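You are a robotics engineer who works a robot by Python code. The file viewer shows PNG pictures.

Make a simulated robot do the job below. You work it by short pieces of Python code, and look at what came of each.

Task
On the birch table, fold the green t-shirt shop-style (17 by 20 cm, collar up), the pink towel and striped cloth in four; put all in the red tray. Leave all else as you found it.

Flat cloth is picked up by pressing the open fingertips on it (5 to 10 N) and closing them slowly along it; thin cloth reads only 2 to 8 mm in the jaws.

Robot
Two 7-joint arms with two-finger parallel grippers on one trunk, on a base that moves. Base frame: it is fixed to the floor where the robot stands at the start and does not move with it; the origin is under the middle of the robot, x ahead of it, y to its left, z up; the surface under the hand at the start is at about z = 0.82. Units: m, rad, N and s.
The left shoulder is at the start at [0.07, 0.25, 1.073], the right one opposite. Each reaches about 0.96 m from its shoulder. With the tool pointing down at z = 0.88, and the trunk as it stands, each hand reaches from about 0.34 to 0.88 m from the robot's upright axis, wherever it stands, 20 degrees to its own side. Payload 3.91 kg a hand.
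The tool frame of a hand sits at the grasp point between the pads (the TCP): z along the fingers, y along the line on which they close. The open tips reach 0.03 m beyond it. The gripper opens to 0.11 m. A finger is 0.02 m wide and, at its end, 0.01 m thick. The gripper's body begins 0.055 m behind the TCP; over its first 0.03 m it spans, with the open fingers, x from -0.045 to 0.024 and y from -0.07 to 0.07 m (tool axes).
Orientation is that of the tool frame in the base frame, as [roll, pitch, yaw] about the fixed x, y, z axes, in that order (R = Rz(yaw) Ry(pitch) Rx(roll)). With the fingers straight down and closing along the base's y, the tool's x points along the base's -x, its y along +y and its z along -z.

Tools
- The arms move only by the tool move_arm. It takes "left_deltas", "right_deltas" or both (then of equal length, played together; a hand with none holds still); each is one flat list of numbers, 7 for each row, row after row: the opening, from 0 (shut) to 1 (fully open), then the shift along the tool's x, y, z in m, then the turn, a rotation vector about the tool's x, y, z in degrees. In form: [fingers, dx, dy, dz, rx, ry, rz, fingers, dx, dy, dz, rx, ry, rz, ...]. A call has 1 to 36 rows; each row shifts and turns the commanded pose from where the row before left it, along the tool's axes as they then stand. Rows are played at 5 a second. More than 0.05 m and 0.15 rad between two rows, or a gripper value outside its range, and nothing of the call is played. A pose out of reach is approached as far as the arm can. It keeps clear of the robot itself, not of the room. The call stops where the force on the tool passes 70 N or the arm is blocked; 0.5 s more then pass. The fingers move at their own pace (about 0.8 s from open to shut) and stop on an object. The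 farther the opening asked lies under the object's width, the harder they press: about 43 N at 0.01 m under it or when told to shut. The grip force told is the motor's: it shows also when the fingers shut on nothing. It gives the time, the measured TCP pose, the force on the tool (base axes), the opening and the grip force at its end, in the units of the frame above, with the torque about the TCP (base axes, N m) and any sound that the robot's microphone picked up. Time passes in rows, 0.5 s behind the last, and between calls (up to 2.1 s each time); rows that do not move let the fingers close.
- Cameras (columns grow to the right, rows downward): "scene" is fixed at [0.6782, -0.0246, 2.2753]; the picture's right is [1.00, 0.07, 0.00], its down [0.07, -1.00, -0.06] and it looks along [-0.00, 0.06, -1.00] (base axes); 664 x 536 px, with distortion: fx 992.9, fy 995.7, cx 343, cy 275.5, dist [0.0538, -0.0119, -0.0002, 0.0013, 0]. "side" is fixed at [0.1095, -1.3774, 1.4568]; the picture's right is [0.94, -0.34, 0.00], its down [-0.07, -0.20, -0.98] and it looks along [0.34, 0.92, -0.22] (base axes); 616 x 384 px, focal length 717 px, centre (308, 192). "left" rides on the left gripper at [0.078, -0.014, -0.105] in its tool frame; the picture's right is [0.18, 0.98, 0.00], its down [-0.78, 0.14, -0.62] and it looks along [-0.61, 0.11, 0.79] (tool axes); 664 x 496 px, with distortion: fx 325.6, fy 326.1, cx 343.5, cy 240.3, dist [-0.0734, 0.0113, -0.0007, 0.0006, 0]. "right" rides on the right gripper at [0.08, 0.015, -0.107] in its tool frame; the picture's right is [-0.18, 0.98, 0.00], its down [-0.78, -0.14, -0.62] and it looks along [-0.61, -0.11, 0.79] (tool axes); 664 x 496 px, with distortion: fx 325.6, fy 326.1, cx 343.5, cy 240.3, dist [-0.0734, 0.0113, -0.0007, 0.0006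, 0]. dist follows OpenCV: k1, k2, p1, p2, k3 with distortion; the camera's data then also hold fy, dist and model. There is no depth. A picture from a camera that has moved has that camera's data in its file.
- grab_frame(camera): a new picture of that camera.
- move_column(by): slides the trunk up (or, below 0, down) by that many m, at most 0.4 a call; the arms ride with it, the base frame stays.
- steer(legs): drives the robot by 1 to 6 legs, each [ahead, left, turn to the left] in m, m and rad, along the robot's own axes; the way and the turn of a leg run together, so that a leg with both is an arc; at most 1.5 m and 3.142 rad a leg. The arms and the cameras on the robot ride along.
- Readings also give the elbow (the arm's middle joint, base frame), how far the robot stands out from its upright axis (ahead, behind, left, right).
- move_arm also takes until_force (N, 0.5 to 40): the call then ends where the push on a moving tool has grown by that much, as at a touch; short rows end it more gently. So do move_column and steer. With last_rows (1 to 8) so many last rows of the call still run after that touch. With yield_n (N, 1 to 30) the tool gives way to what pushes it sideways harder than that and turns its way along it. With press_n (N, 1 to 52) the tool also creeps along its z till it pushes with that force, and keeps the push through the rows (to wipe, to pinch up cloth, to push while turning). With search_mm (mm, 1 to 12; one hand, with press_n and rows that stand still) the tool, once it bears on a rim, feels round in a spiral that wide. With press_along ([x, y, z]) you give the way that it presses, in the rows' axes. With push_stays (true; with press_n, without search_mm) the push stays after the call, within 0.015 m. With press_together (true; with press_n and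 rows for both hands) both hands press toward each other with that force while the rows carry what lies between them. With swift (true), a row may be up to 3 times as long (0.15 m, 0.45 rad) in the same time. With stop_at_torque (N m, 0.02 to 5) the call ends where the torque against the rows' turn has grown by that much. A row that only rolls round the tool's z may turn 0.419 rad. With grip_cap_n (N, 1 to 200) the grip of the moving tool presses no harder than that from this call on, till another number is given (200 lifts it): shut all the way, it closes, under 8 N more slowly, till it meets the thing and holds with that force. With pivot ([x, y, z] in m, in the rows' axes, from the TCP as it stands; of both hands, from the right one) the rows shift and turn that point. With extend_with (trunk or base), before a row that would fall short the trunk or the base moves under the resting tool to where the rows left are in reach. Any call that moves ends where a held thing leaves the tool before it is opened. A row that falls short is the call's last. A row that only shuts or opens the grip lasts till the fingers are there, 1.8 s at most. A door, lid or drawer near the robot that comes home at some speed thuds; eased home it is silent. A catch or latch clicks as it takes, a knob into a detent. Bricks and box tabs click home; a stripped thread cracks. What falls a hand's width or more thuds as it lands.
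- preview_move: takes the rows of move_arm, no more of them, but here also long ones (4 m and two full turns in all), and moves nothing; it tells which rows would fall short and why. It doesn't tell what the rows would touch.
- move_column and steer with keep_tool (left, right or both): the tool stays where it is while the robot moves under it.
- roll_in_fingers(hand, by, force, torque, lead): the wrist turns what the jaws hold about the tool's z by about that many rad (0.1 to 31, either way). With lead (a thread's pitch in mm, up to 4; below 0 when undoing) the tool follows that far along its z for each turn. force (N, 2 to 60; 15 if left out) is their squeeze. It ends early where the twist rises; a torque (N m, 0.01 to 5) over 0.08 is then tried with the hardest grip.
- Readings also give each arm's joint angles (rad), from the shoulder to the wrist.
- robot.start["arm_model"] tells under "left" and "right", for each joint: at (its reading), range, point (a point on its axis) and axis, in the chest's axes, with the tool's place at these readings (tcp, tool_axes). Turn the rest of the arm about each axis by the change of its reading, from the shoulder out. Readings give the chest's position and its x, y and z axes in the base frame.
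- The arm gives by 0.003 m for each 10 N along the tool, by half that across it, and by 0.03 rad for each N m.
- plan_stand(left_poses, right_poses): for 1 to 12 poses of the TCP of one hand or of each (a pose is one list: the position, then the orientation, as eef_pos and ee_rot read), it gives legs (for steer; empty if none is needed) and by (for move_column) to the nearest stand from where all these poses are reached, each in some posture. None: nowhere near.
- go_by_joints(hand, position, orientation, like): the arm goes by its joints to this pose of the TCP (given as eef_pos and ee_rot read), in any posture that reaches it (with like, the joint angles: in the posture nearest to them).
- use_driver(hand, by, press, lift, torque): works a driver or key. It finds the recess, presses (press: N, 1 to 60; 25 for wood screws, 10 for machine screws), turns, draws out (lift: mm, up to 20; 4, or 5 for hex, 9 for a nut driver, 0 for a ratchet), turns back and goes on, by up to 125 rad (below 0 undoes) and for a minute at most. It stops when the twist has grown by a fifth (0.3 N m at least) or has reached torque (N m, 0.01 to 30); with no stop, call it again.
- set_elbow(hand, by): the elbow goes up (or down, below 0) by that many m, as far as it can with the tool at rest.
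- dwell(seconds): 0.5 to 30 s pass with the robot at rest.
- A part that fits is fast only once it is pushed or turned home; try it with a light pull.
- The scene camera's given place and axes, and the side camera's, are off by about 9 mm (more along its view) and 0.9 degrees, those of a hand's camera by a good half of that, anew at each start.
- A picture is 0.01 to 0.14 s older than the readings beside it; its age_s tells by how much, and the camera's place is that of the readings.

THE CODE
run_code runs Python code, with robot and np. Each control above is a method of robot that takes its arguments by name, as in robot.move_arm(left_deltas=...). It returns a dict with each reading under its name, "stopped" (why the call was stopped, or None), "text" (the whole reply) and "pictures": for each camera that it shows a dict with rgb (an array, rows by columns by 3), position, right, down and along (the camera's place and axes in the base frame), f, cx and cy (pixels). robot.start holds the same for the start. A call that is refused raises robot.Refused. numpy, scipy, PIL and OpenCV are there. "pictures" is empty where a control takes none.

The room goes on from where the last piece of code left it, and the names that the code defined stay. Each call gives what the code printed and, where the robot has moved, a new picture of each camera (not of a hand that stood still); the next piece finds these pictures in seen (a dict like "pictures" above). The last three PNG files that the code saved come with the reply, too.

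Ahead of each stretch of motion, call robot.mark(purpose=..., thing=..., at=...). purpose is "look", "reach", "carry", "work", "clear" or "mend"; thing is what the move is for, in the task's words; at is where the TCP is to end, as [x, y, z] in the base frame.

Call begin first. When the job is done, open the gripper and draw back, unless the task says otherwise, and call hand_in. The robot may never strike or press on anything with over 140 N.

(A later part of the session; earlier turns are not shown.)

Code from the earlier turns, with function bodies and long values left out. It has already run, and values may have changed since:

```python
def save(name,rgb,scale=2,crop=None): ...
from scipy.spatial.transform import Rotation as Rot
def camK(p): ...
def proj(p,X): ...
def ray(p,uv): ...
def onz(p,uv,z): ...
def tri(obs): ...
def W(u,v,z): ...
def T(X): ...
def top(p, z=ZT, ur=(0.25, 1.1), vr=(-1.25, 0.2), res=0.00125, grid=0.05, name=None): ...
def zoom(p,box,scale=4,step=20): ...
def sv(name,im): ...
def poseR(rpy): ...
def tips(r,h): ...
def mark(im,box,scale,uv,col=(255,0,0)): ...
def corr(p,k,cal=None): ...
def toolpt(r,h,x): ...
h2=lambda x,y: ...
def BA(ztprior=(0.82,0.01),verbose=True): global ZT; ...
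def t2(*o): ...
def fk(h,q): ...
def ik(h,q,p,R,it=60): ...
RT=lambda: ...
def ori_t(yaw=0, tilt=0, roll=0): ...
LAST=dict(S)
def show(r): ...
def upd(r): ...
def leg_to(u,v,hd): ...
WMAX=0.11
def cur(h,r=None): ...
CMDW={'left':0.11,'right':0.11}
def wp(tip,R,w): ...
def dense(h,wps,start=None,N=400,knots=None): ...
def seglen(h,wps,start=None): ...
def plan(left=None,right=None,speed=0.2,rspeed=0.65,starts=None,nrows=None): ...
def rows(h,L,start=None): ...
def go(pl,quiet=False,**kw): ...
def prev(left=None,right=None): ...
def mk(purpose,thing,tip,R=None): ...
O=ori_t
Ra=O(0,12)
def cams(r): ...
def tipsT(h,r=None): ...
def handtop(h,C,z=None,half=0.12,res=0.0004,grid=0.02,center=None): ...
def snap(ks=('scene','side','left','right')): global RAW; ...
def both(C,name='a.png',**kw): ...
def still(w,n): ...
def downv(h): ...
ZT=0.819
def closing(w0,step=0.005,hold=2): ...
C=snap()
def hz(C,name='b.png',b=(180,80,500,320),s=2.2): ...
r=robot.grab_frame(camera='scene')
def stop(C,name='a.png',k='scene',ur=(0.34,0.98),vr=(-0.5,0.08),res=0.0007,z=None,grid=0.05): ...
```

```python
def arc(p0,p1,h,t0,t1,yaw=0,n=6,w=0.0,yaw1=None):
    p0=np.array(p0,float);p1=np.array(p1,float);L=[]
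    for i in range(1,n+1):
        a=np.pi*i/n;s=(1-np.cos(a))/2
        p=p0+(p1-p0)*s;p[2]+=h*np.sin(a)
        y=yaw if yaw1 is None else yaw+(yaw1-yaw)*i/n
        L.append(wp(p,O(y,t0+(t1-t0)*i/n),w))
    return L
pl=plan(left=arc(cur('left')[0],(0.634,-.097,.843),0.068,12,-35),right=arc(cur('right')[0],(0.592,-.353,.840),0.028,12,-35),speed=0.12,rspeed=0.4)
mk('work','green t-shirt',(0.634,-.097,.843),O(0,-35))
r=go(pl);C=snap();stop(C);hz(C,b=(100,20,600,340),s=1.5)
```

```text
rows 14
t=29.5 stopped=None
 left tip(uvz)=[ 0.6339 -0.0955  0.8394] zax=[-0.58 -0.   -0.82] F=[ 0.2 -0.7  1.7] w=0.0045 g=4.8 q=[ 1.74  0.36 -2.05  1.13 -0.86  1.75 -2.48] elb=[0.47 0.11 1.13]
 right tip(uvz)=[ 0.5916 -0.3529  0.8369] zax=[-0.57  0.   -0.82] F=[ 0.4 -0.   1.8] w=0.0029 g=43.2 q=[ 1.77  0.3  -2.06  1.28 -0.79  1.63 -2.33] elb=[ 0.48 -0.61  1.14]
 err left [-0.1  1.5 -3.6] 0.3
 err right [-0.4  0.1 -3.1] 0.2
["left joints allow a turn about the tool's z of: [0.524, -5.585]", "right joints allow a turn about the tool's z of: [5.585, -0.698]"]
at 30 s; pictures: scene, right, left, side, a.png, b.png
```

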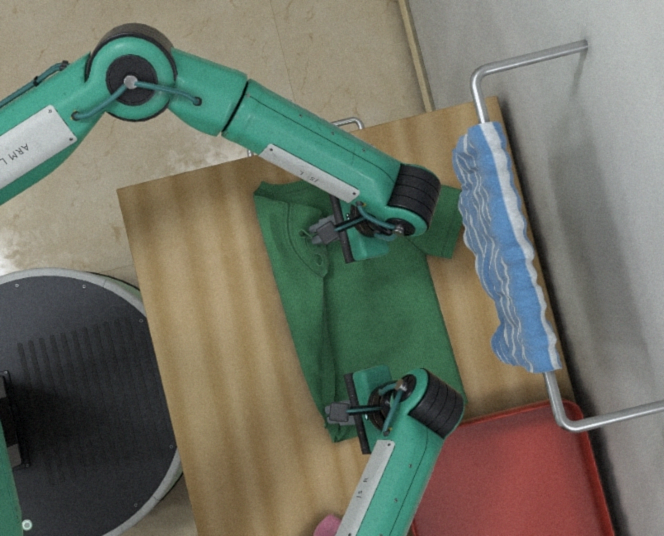

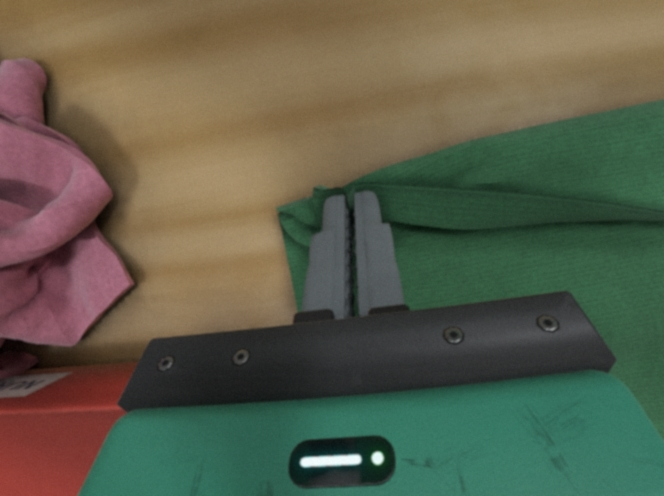

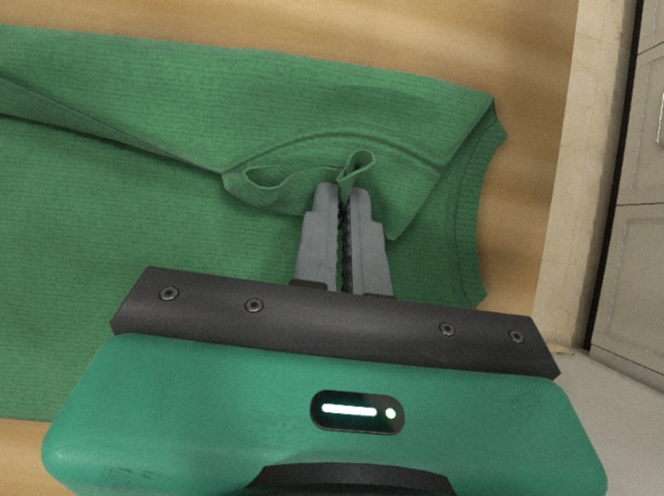

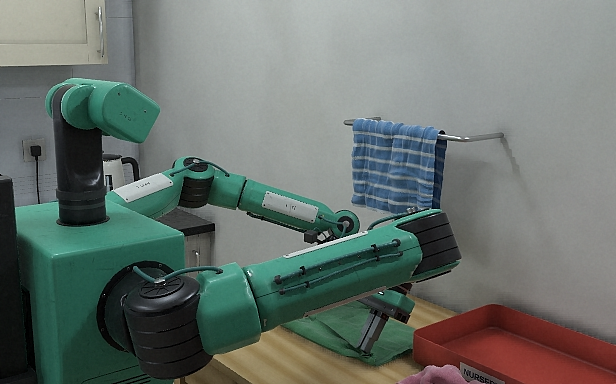

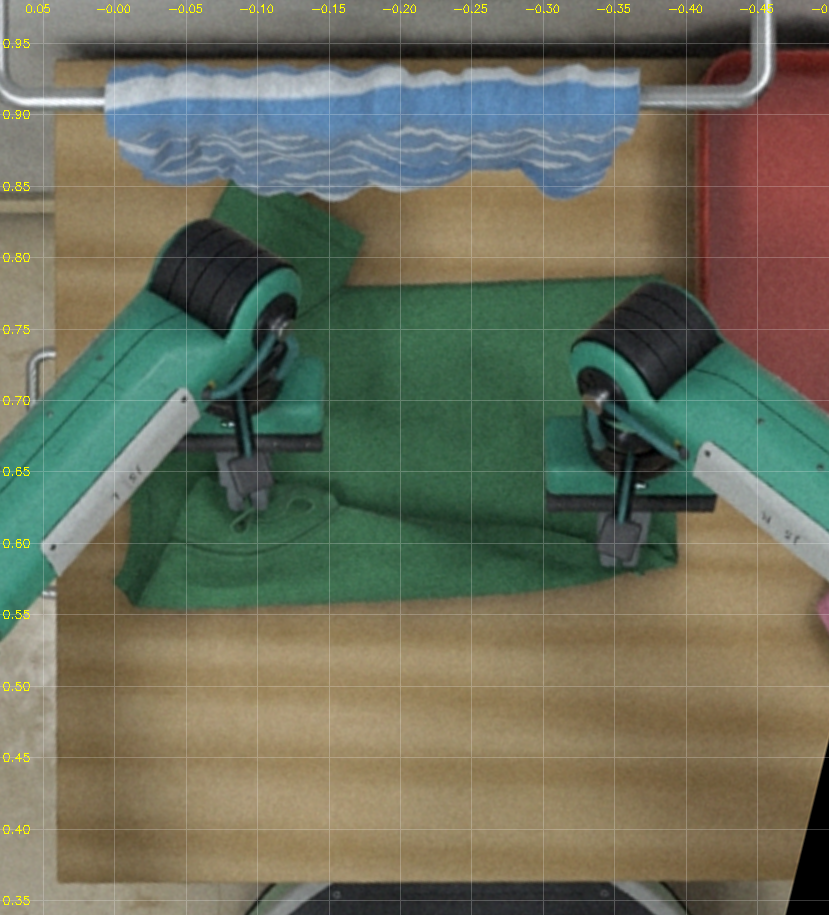

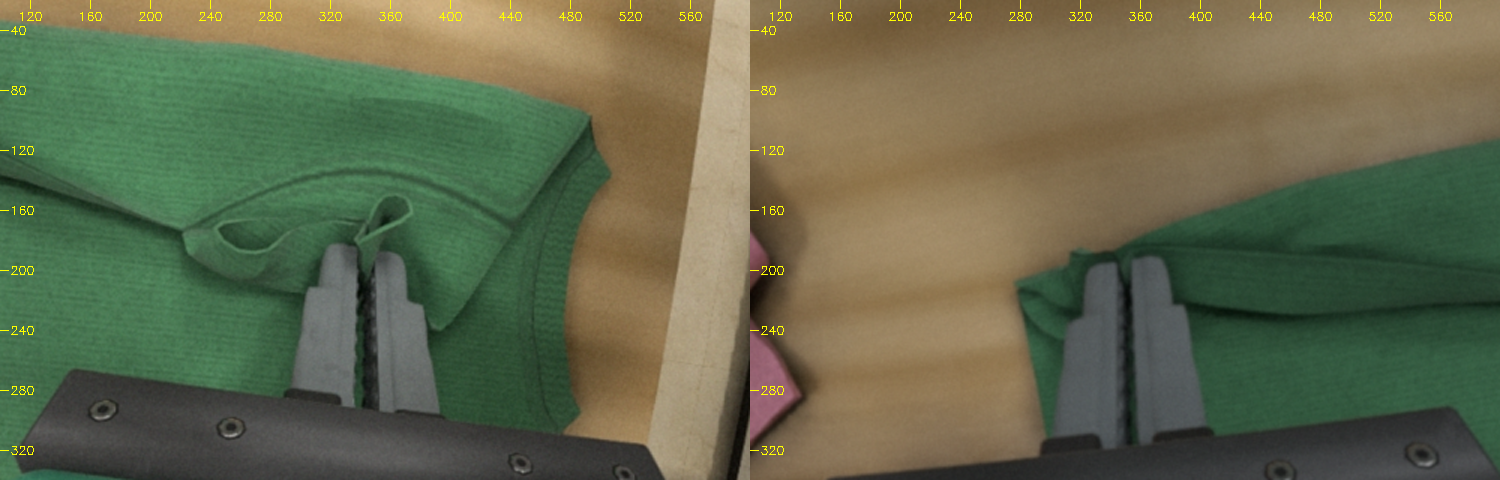

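```python
pl=plan(left=[wp((0.585,-.097,.88),O(0,-38),0),wp((0.535,-.098,.888),O(0,-42),0),wp((0.578,-.097,.876),O(0,-46),0),wp((0.609,-.096,.846),O(0,-48),0)],
        right=[wp((0.562,-.353,.853),O(0,-38),0),wp((0.535,-.354,.853),O(0,-42),0),wp((0.555,-.353,.851),O(0,-46),0),wp((0.574,-.353,.842),O(0,-48),0)],speed=0.1,rspeed=0.4)
mk('mend','green t-shirt',(0.609,-.096,.846),O(0,-48))
r=go(pl);C=snap();stop(C);hz(C,b=(100,20,600,340),s=1.5)
```

```text
rows 12
t=32.4 stopped=None
 left tip(uvz)=[ 0.6095 -0.0959  0.845 ] zax=[-0.74 -0.   -0.67] F=[-0.3 -0.2  0.9] w=0.0042 g=5.2 q=[ 1.69  0.32 -2.07  1.05 -0.74  1.92 -2.49] elb=[0.47 0.1  1.11]
 right tip(uvz)=[ 0.575  -0.3532  0.8424] zax=[-0.74  0.01 -0.67] F=[-0.3 -0.1  1.1] w=0.0029 g=43.5 q=[ 1.7   0.27 -2.05  1.18 -0.67  1.81 -2.35] elb=[ 0.48 -0.6   1.12]
 err left [ 0.5  0.1 -1. ] 0.3
 err right [ 1.  -0.2  0.4] 0.3
["left joints allow a turn about the tool's z of: [0.524, -5.585]", "right joints allow a turn about the tool's z of: [5.585, -0.698]"]
at 32 s; pictures: scene, right, left, side, a.png, b.png
```

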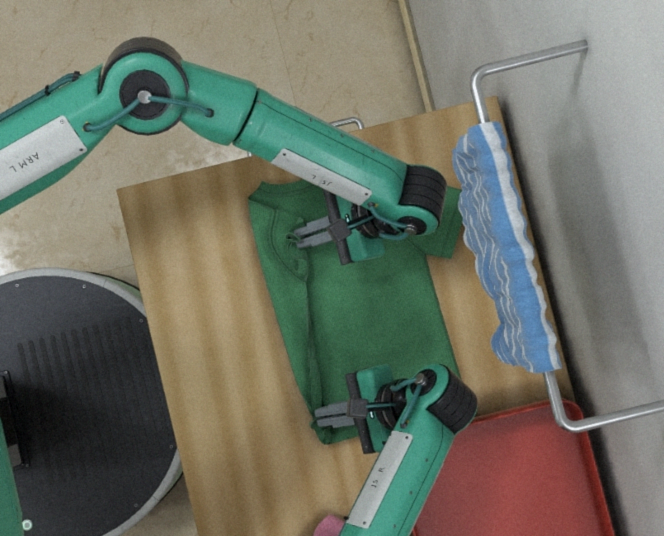

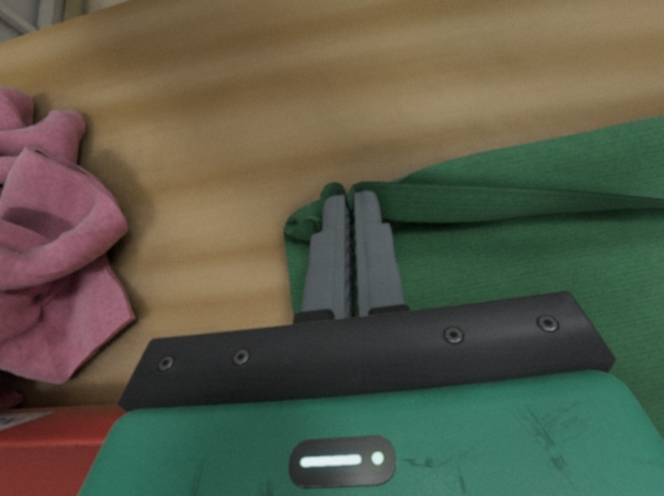

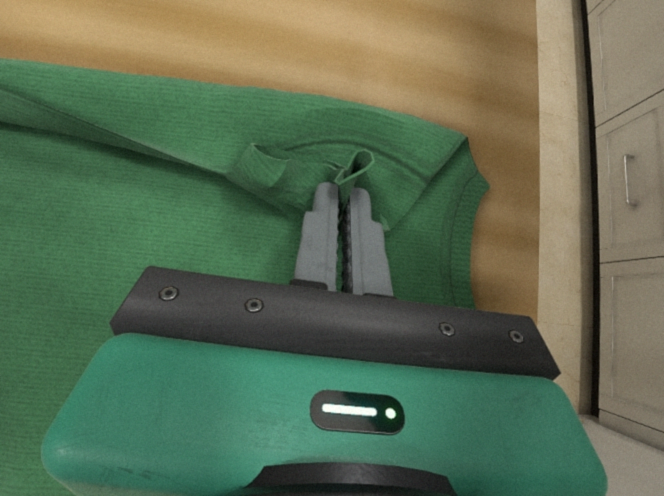

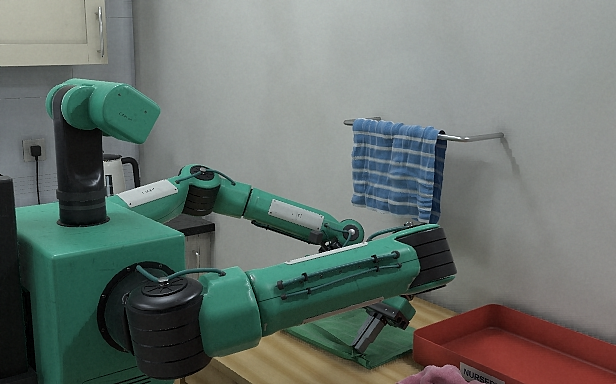

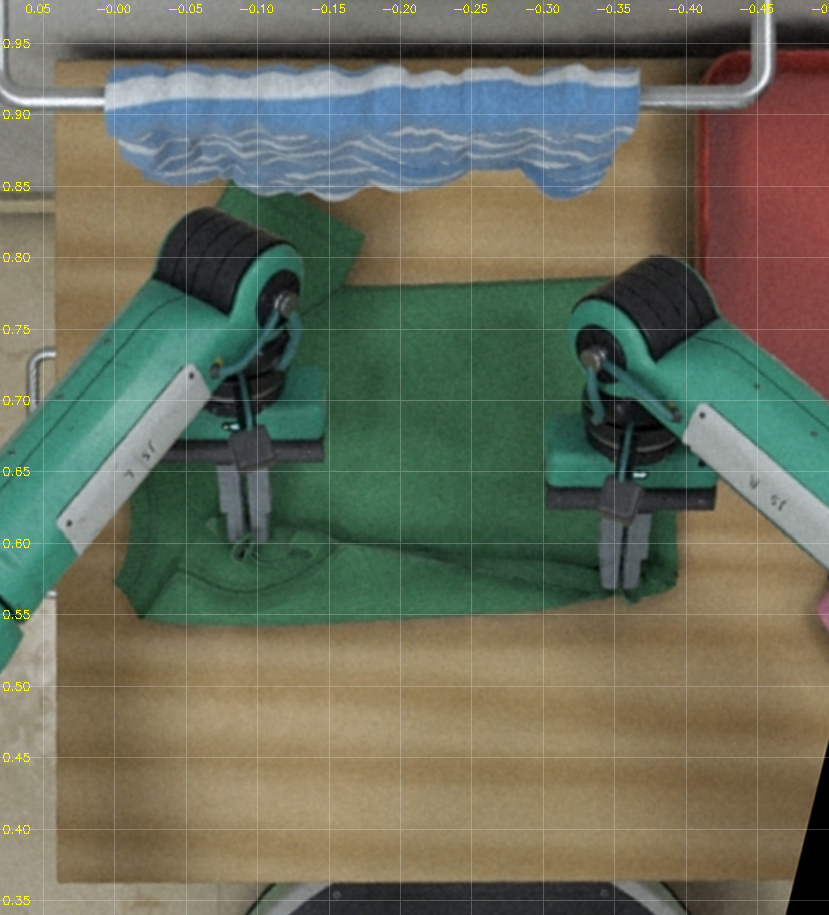

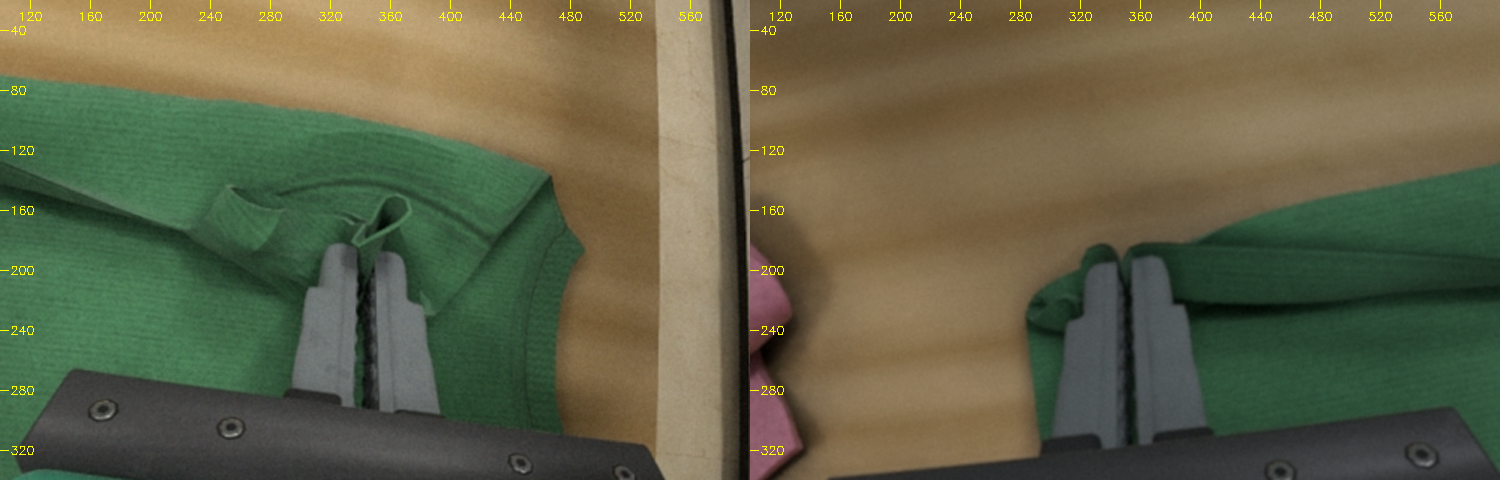

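```python
def release(hs,w=0.035,then=None,speed=0.15,rspeed=0.6,nopen=2,**kw):
    pl=plan(**{h:then[h] for h in hs},speed=speed,rspeed=rspeed)
    for h in hs:
        p,R=cur(h)
        pl[h]=[(p-R[:,2]*0.0012*(i+1),R,w) for i in range(nopen)]+[(a,b,max(c,w)) for a,b,c in pl[h]]
    return go(pl,**kw)
mk('clear','green t-shirt',(0.69,-.097,.92),O(0,-10))
r=release(('left','right'),0.035,{'left':[wp((0.645,-.096,.872),O(0,-42),.035),wp((0.69,-.097,.92),O(0,-10),.035)],'right':[wp((0.61,-.353,.868),O(0,-42),.035),wp((0.66,-.353,.91),O(0,-10),.035)]})
C=snap();stop(C);hz(C,b=(100,0,600,320),s=1.5)
```

```text
rows 10
t=35.0 stopped=None
 left tip(uvz)=[ 0.6904 -0.0975  0.92  ] zax=[-0.18  0.   -0.98] F=[ 0.2  0.2 -0.2] w=0.0352 g=0.1 q=[ 1.95  0.41 -2.05  1.28 -1.03  1.51 -2.42] elb=[0.44 0.13 1.2 ]
 right tip(uvz)=[ 0.6599 -0.3531  0.9092] zax=[-0.18  0.   -0.98] F=[0.  0.1 0.3] w=0.0349 g=0.0 q=[ 1.97  0.33 -2.07  1.36 -0.98  1.44 -2.28] elb=[ 0.45 -0.62  1.21]
 err left [ 0.4 -0.5 -0. ] 0.2
 err right [-0.1 -0.1 -0.8] 0.4
["left joints allow a turn about the tool's z of: [0.524, -5.585]", "right joints allow a turn about the tool's z of: [5.411, -0.698]"]
at 35 s; pictures: scene, right, left, side, a.png, b.png
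```

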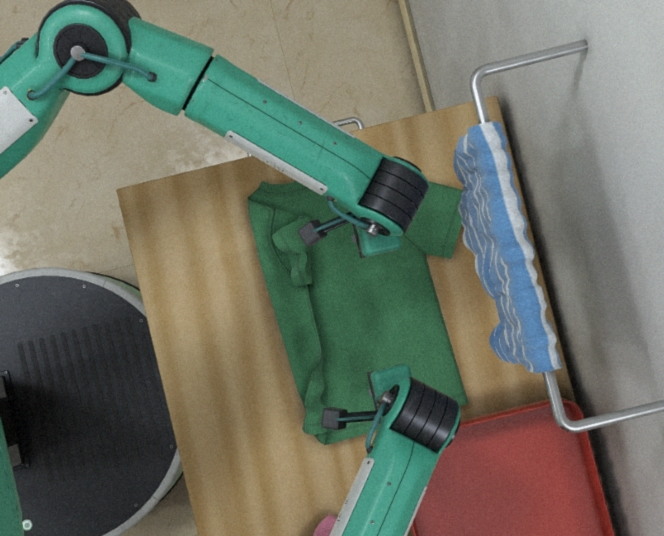

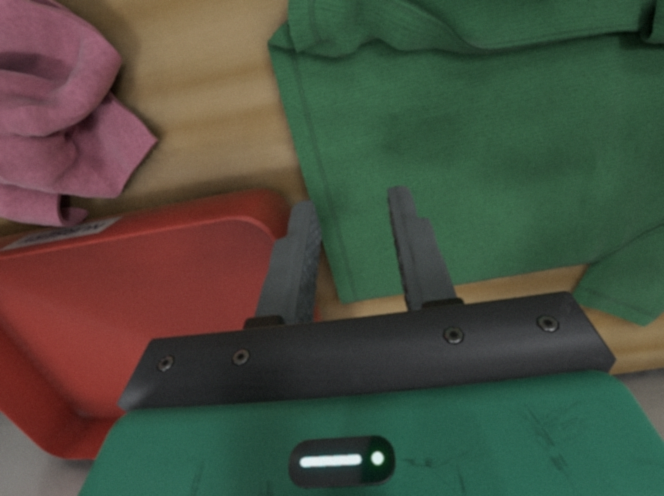

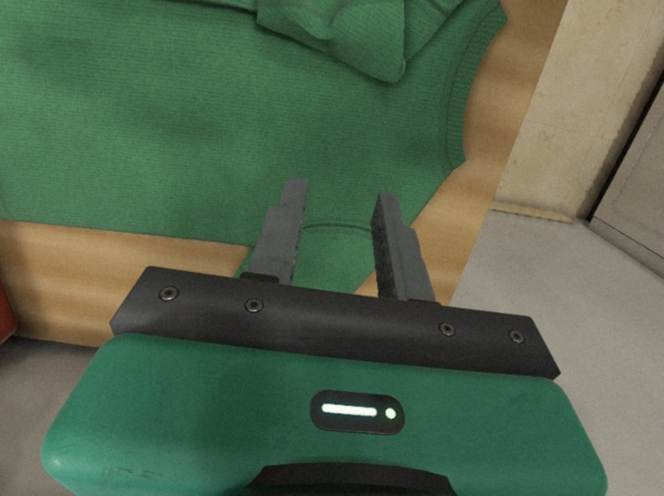

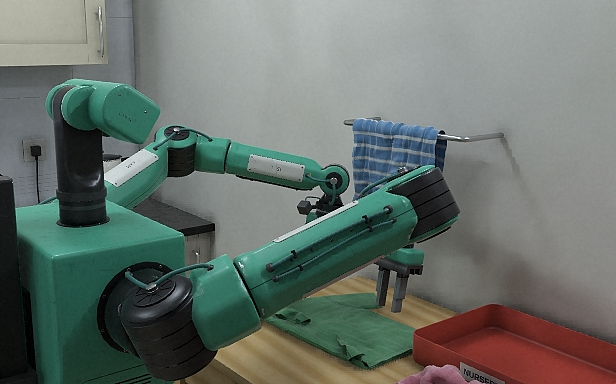

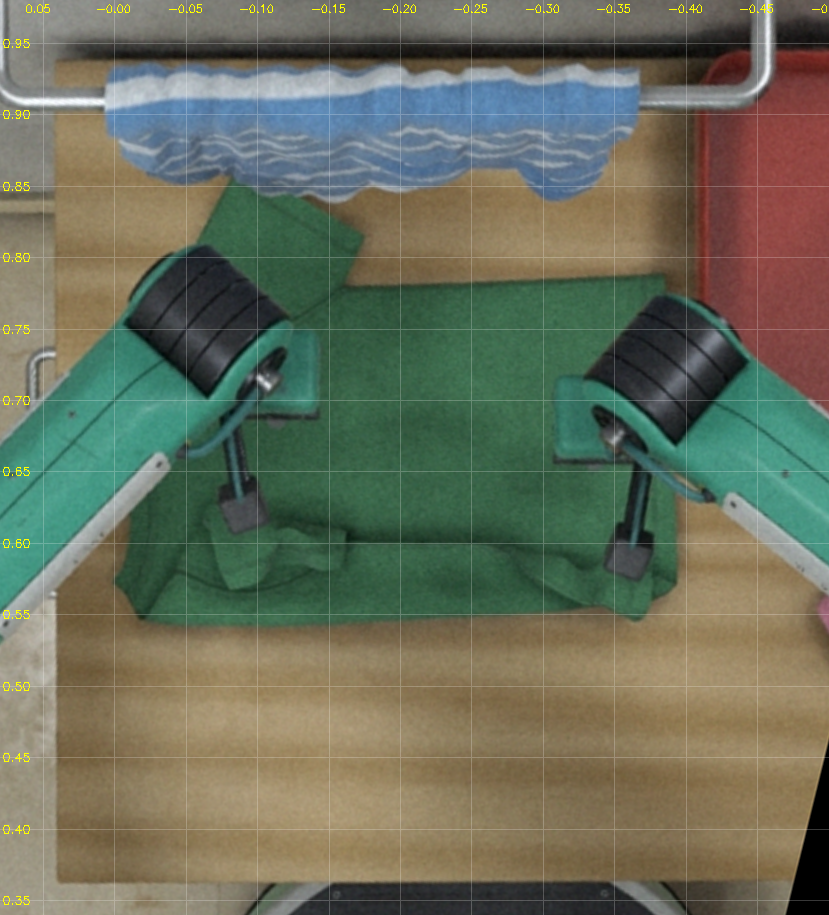

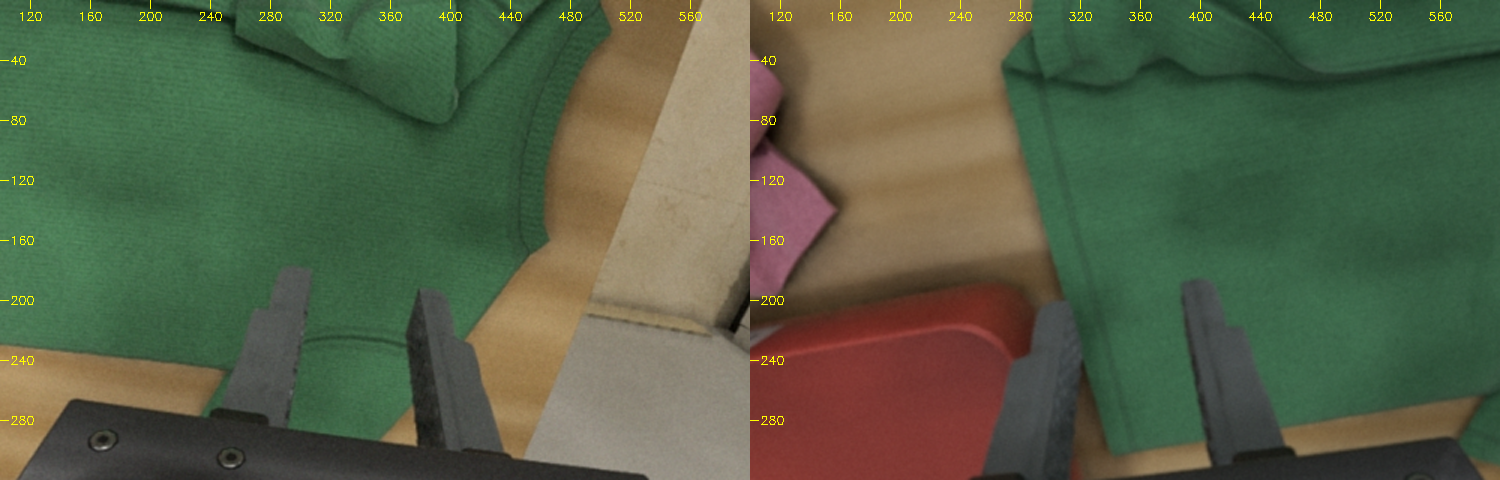

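```python
RL=O(0,26);RR=O(-88,-8)
pl=plan(left=[wp((0.846,-.105,.85),RL,.034)],right=[wp((0.768,-.371,.85),RR,.03)],speed=0.2,rspeed=0.7)
mk('reach','green t-shirt',(0.846,-.105,.85),RL)
r=go(pl);C=snap();both(C,half=0.12)
```

```text
rows 13
t=38.2 stopped=None
 left tip(uvz)=[ 0.8454 -0.1052  0.8504] zax=[ 0.44  0.   -0.9 ] F=[0.  0.1 0.1] w=0.0352 g=0.0 q=[ 1.85  0.33 -2.17  1.19 -1.48  0.9  -2.26] elb=[0.46 0.11 1.17]
 right tip(uvz)=[ 0.7681 -0.3709  0.8511] zax=[-0.    0.13 -0.99] F=[-0.1 -0.1 -0.5] w=0.0291 g=0.0 q=[ 1.87  0.27 -2.18  1.09 -0.94  1.18 -1.  ] elb=[ 0.47 -0.6   1.18]
 err left [-0.6 -0.2  0.4] 0.1
 err right [0.1 0.1 1.1] 0.3
["left joints allow a turn about the tool's z of: [0.698, -5.411]", "right joints allow a turn about the tool's z of: [4.189, -2.094]"]
at 38 s; pictures: scene, right, left, side, a.png
```

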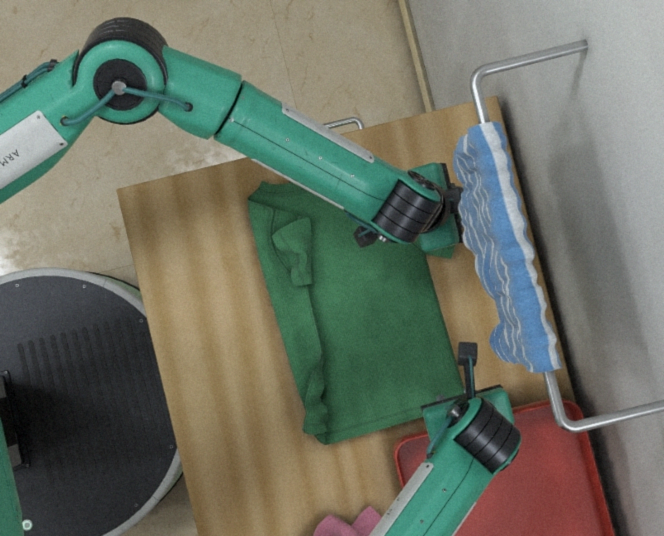

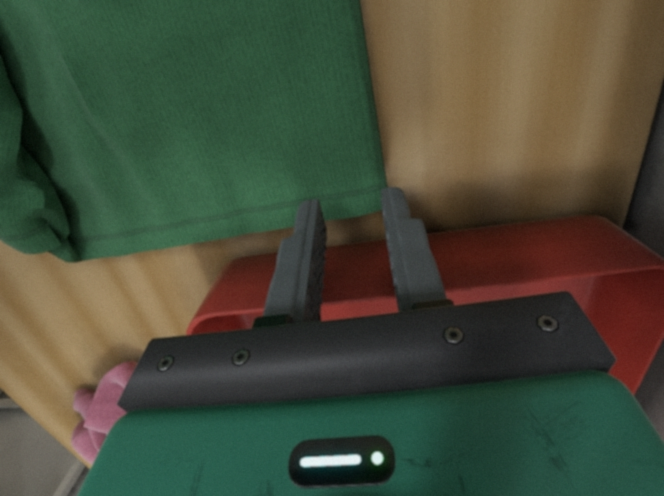

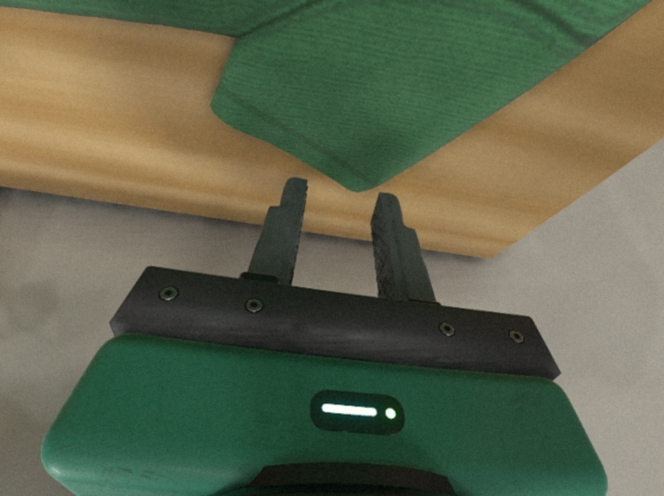

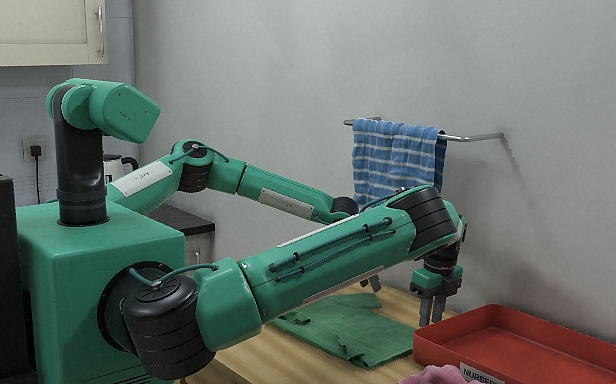

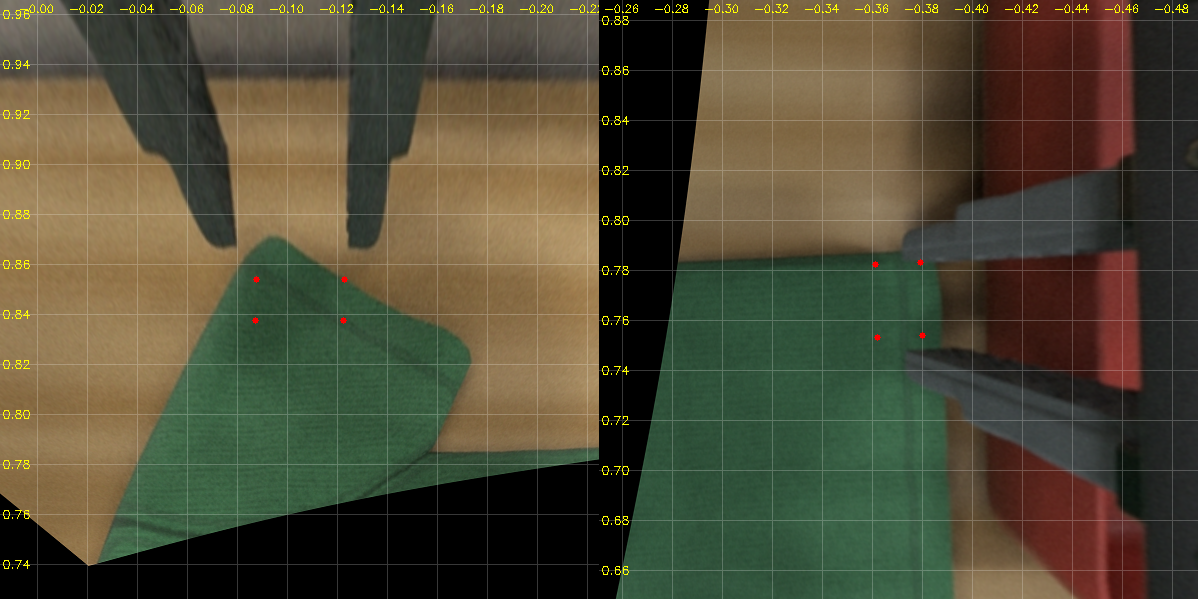

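```python
def pinch(hs,press=7,nstill=4,step=0.0038,**kw):
    # hs: hand -> side (-1,0,1): the finger on that tool-y side stays where it is
    n=int(max(CMDW[h] for h in hs)/step)
    a={}
    for h,s in hs.items():
        w0=CMDW[h];o=still(w0,nstill)
        for i in range(1,n+1): o+=[float(w0*(1-i/n)/WMAX),0,float(s*(w0-0.003)/2/n) if s else (0.0002 if i%2 else -0.0002),0,0,0,0]
        a[h+'_deltas']=o+still(0,2)
    r=upd(robot.move_arm(**a,press_n=press,**kw));show(r)
    for h in hs: CMDW[h]=0
    return r
mk('reach','green t-shirt',(0.848,-.104,.828),RL)
go(plan(left=[wp((0.848,-.104,.830),RL,.034)],right=[wp((0.768,-.371,.825),RR,.03)],speed=0.1),quiet=True);show(LAST)
mk('work','green t-shirt',(0.848,-.104,.826),RL)
r=pinch({'left':0,'right':-1})
C=snap();stop(C);hz(C)
```

```text
t=39.5 stopped=None
 left tip(uvz)=[ 0.848  -0.1037  0.8295] zax=[ 0.44 -0.   -0.9 ] F=[-0.1 -0.2  0.2] w=0.0323 g=0.2 q=[ 1.82  0.33 -2.17  1.18 -1.51  0.87 -2.25] elb=[0.46 0.1  1.16]
 right tip(uvz)=[ 0.768  -0.3718  0.8246] zax=[-0.    0.14 -0.99] F=[0.2 0.  0.3] w=0.0291 g=0.0 q=[ 1.83  0.28 -2.19  1.09 -0.95  1.14 -1.  ] elb=[ 0.47 -0.6   1.16]
t=42.5 stopped=None
 left tip(uvz)=[ 0.8513 -0.1043  0.828 ] zax=[ 0.44 -0.   -0.9 ] F=[-0.2 -0.4  6.2] w=0.0032 g=42.8 q=[ 1.8   0.32 -2.17  1.16 -1.5   0.87 -2.27] elb=[0.47 0.1  1.15]
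 right tip(uvz)=[ 0.7551 -0.3702  0.8191] zax=[ 0.01  0.14 -0.99] F=[1.5 0.1 8.3] w=0.0035 g=43.2 q=[ 1.84  0.3  -2.19  1.16 -0.97  1.11 -0.96] elb=[ 0.47 -0.61  1.16]
at 43 s; pictures: scene, right, left, side, a.png, b.png
```

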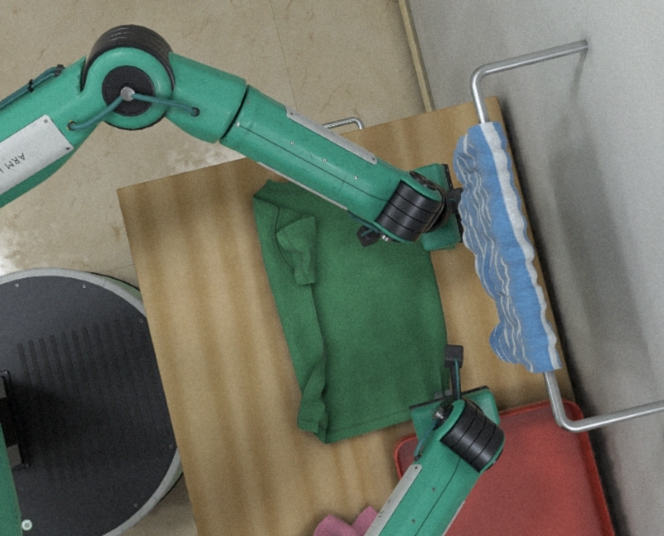

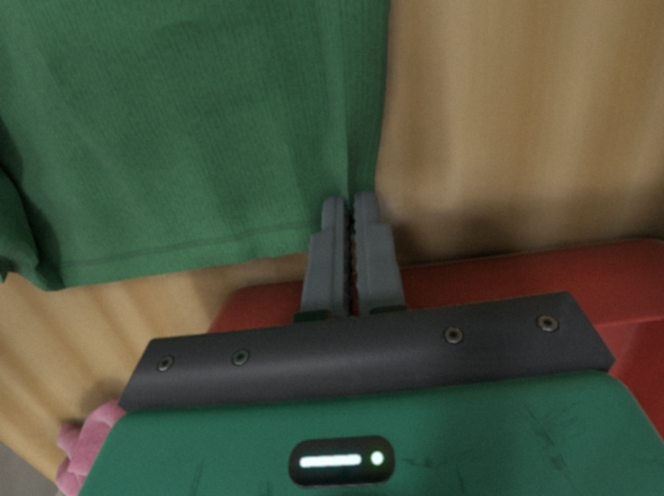

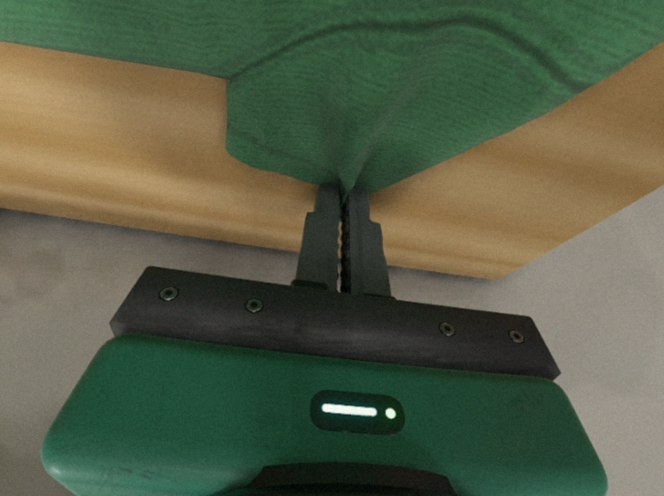

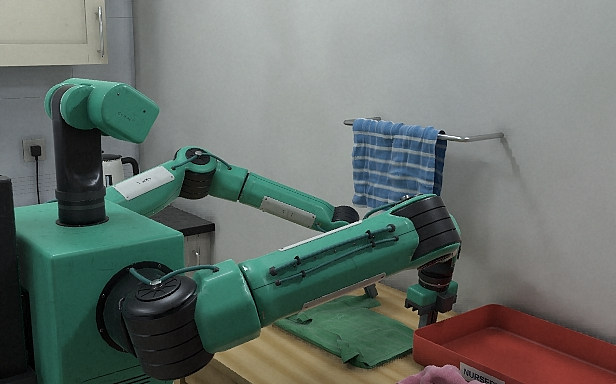

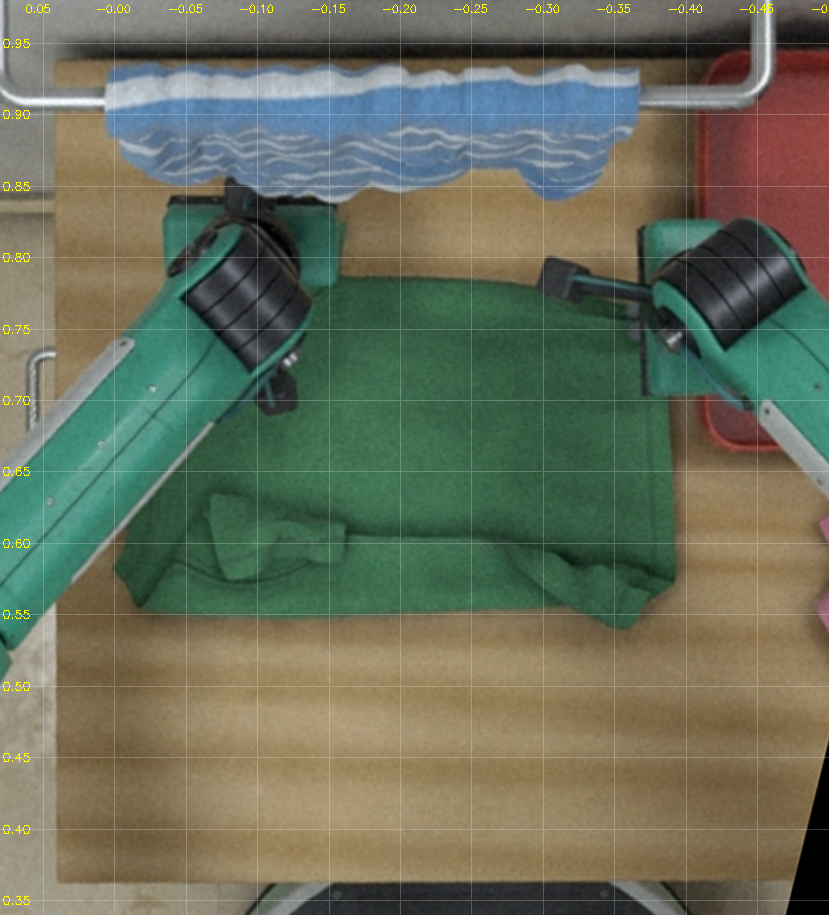

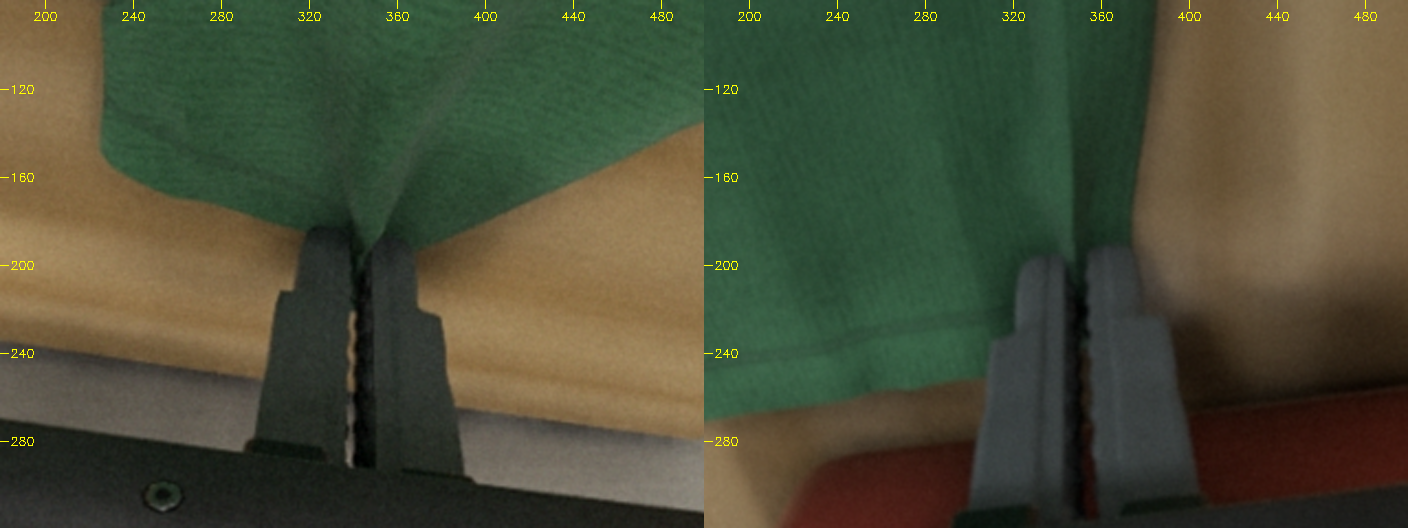

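```python
def arcR(p0,p1,h,R0,R1,n=6,w=0.0):
    p0=np.array(p0,float);p1=np.array(p1,float);L=[];rv=Rot.from_matrix(R0.T@R1).as_rotvec()
    for i in range(1,n+1):
        a=np.pi*i/n;s=(1-np.cos(a))/2
        p=p0+(p1-p0)*s;p[2]+=h*np.sin(a)
        L.append(wp(p,R0@Rot.from_rotvec(rv*i/n).as_matrix(),w))
    return L
RL2=O(0,48);RR2=O(-89,-4,-36)
La=arcR(cur('left')[0],(0.636,-.102,.848),0.085,cur('left')[1],RL2)
La[0][0][0]-=0.008
pl=plan(left=La,right=arcR(cur('right')[0],(0.699,-.371,.838),0.022,cur('right')[1],RR2),speed=0.13,rspeed=0.4)
mk('work','green t-shirt',(0.636,-.102,.848),RL2)
r=go(pl);C=snap();stop(C);hz(C,b=(100,20,600,340),s=1.5)
```

```text
rows 14
t=45.7 stopped=None
 left tip(uvz)=[ 0.6358 -0.102   0.8439] zax=[ 0.74 -0.   -0.67] F=[ 0.3 -0.1  0.9] w=0.0032 g=43.0 q=[ 1.91  0.64 -2.2   2.17 -2.52  1.15 -1.26] elb=[0.41 0.22 1.17]
 right tip(uvz)=[ 0.698  -0.3714  0.8352] zax=[ 0.58  0.07 -0.81] F=[-0.2  0.9  0.2] w=0.0035 g=43.3 q=[ 1.91  0.51 -2.16  1.86 -2.1   0.93  0.05] elb=[ 0.43 -0.69  1.18]
 err left [-0.2  0.  -4.1] 0.1
 err right [-1.  -0.4 -2.8] 0.5
["left joints allow a turn about the tool's z of: [2.094, -5.236]", "right joints allow a turn about the tool's z of: [3.84, -3.316]"]
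at 46 s; pictures: scene, right, left, side, a.png, b.png
```

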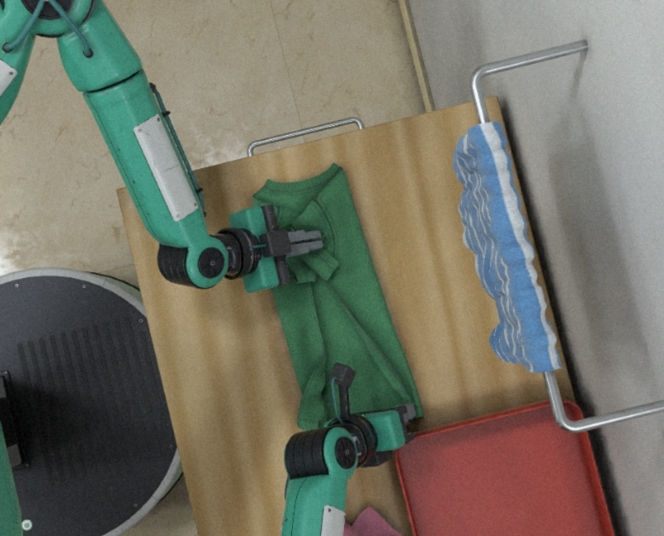

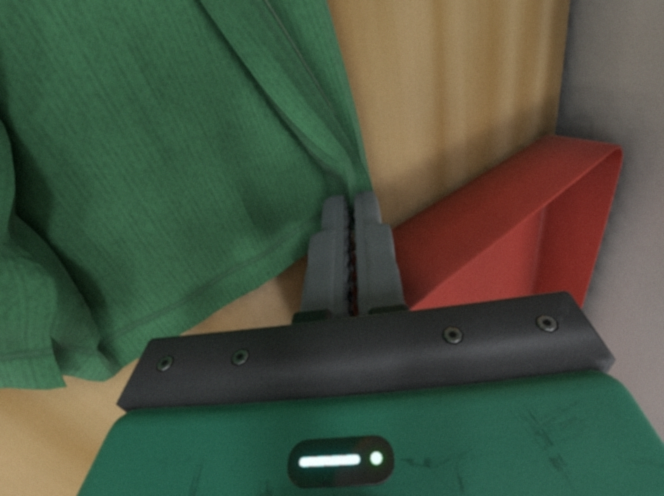

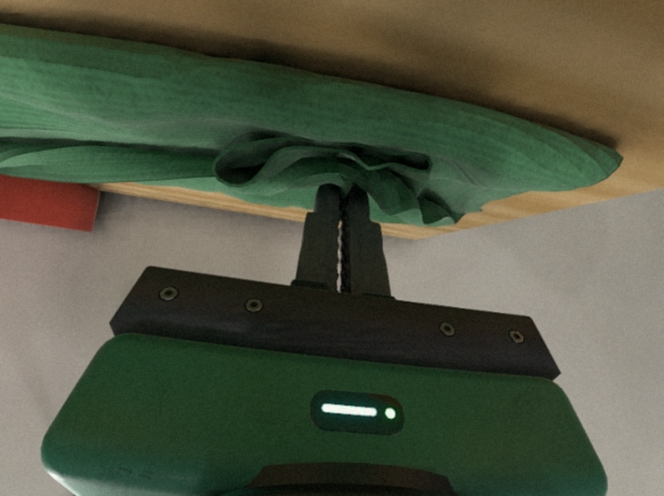

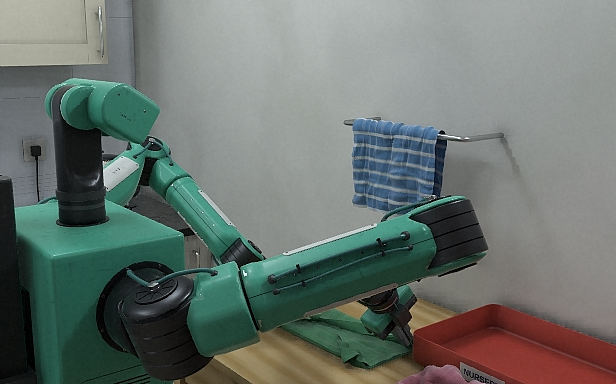

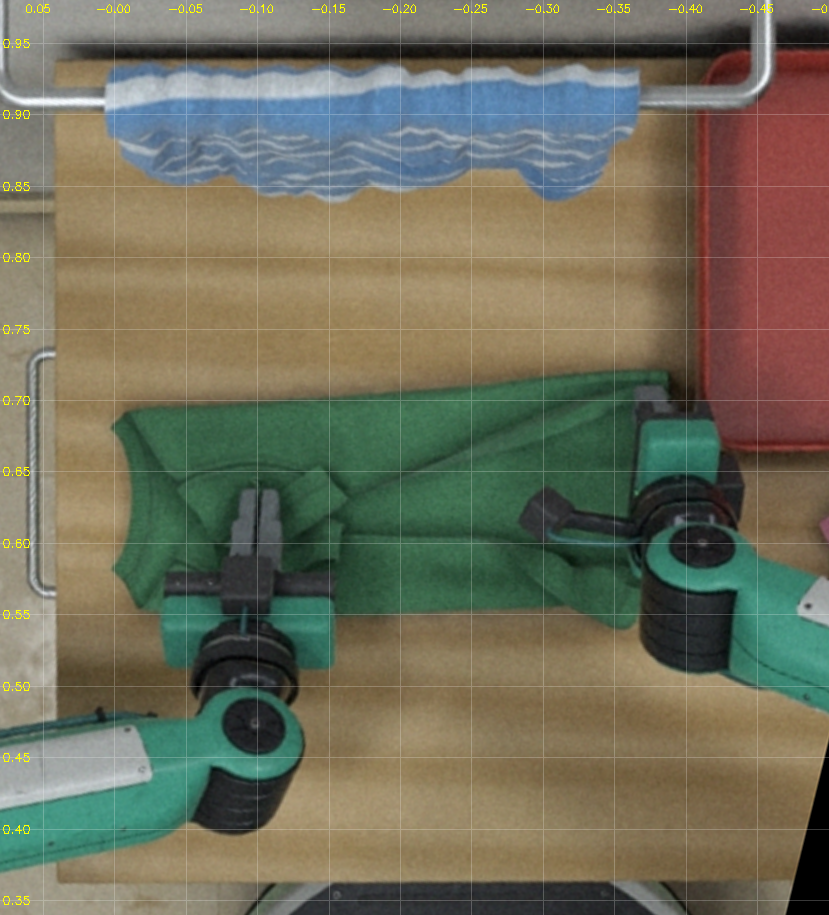

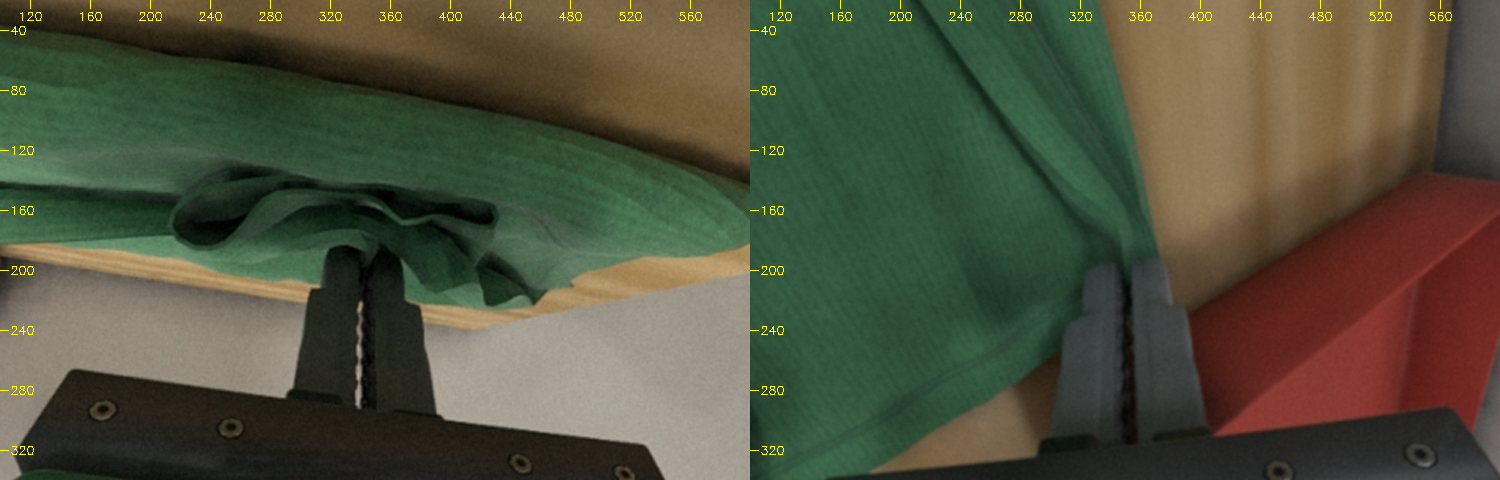

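```python
pl=plan(left=[wp((0.66,-.102,.895),O(0,46),0),wp((0.712,-.103,.922),O(0,44),0),wp((0.768,-.103,.90),O(0,44),0),wp((0.725,-.103,.878),O(0,47),0),wp((0.678,-.102,.850),O(0,49),0)],speed=0.11,rspeed=0.4)
mk('mend','green t-shirt',(0.678,-.102,.85),RL2)
r=go(pl);C=snap();stop(C)
```

```text
rows 15
t=49.5 stopped=None
 left tip(uvz)=[ 0.6784 -0.1016  0.8498] zax=[ 0.75 -0.   -0.66] F=[-0.1  0.1  0.2] w=0.0032 g=42.9 q=[ 1.9   0.62 -2.19  2.05 -2.5   1.08 -1.32] elb=[0.41 0.21 1.17]
 right tip(uvz)=[ 0.6982 -0.3714  0.8353] zax=[ 0.58  0.07 -0.81] F=[0.  1.  0.1] w=0.0035 g=42.8 q=[ 1.91  0.51 -2.16  1.86 -2.1   0.93  0.05] elb=[ 0.43 -0.69  1.18]
 err left [ 0.4  0.4 -0.2] 0.1
["left joints allow a turn about the tool's z of: [1.92, -5.236]"]
at 49 s; pictures: scene, left, side, a.png
```

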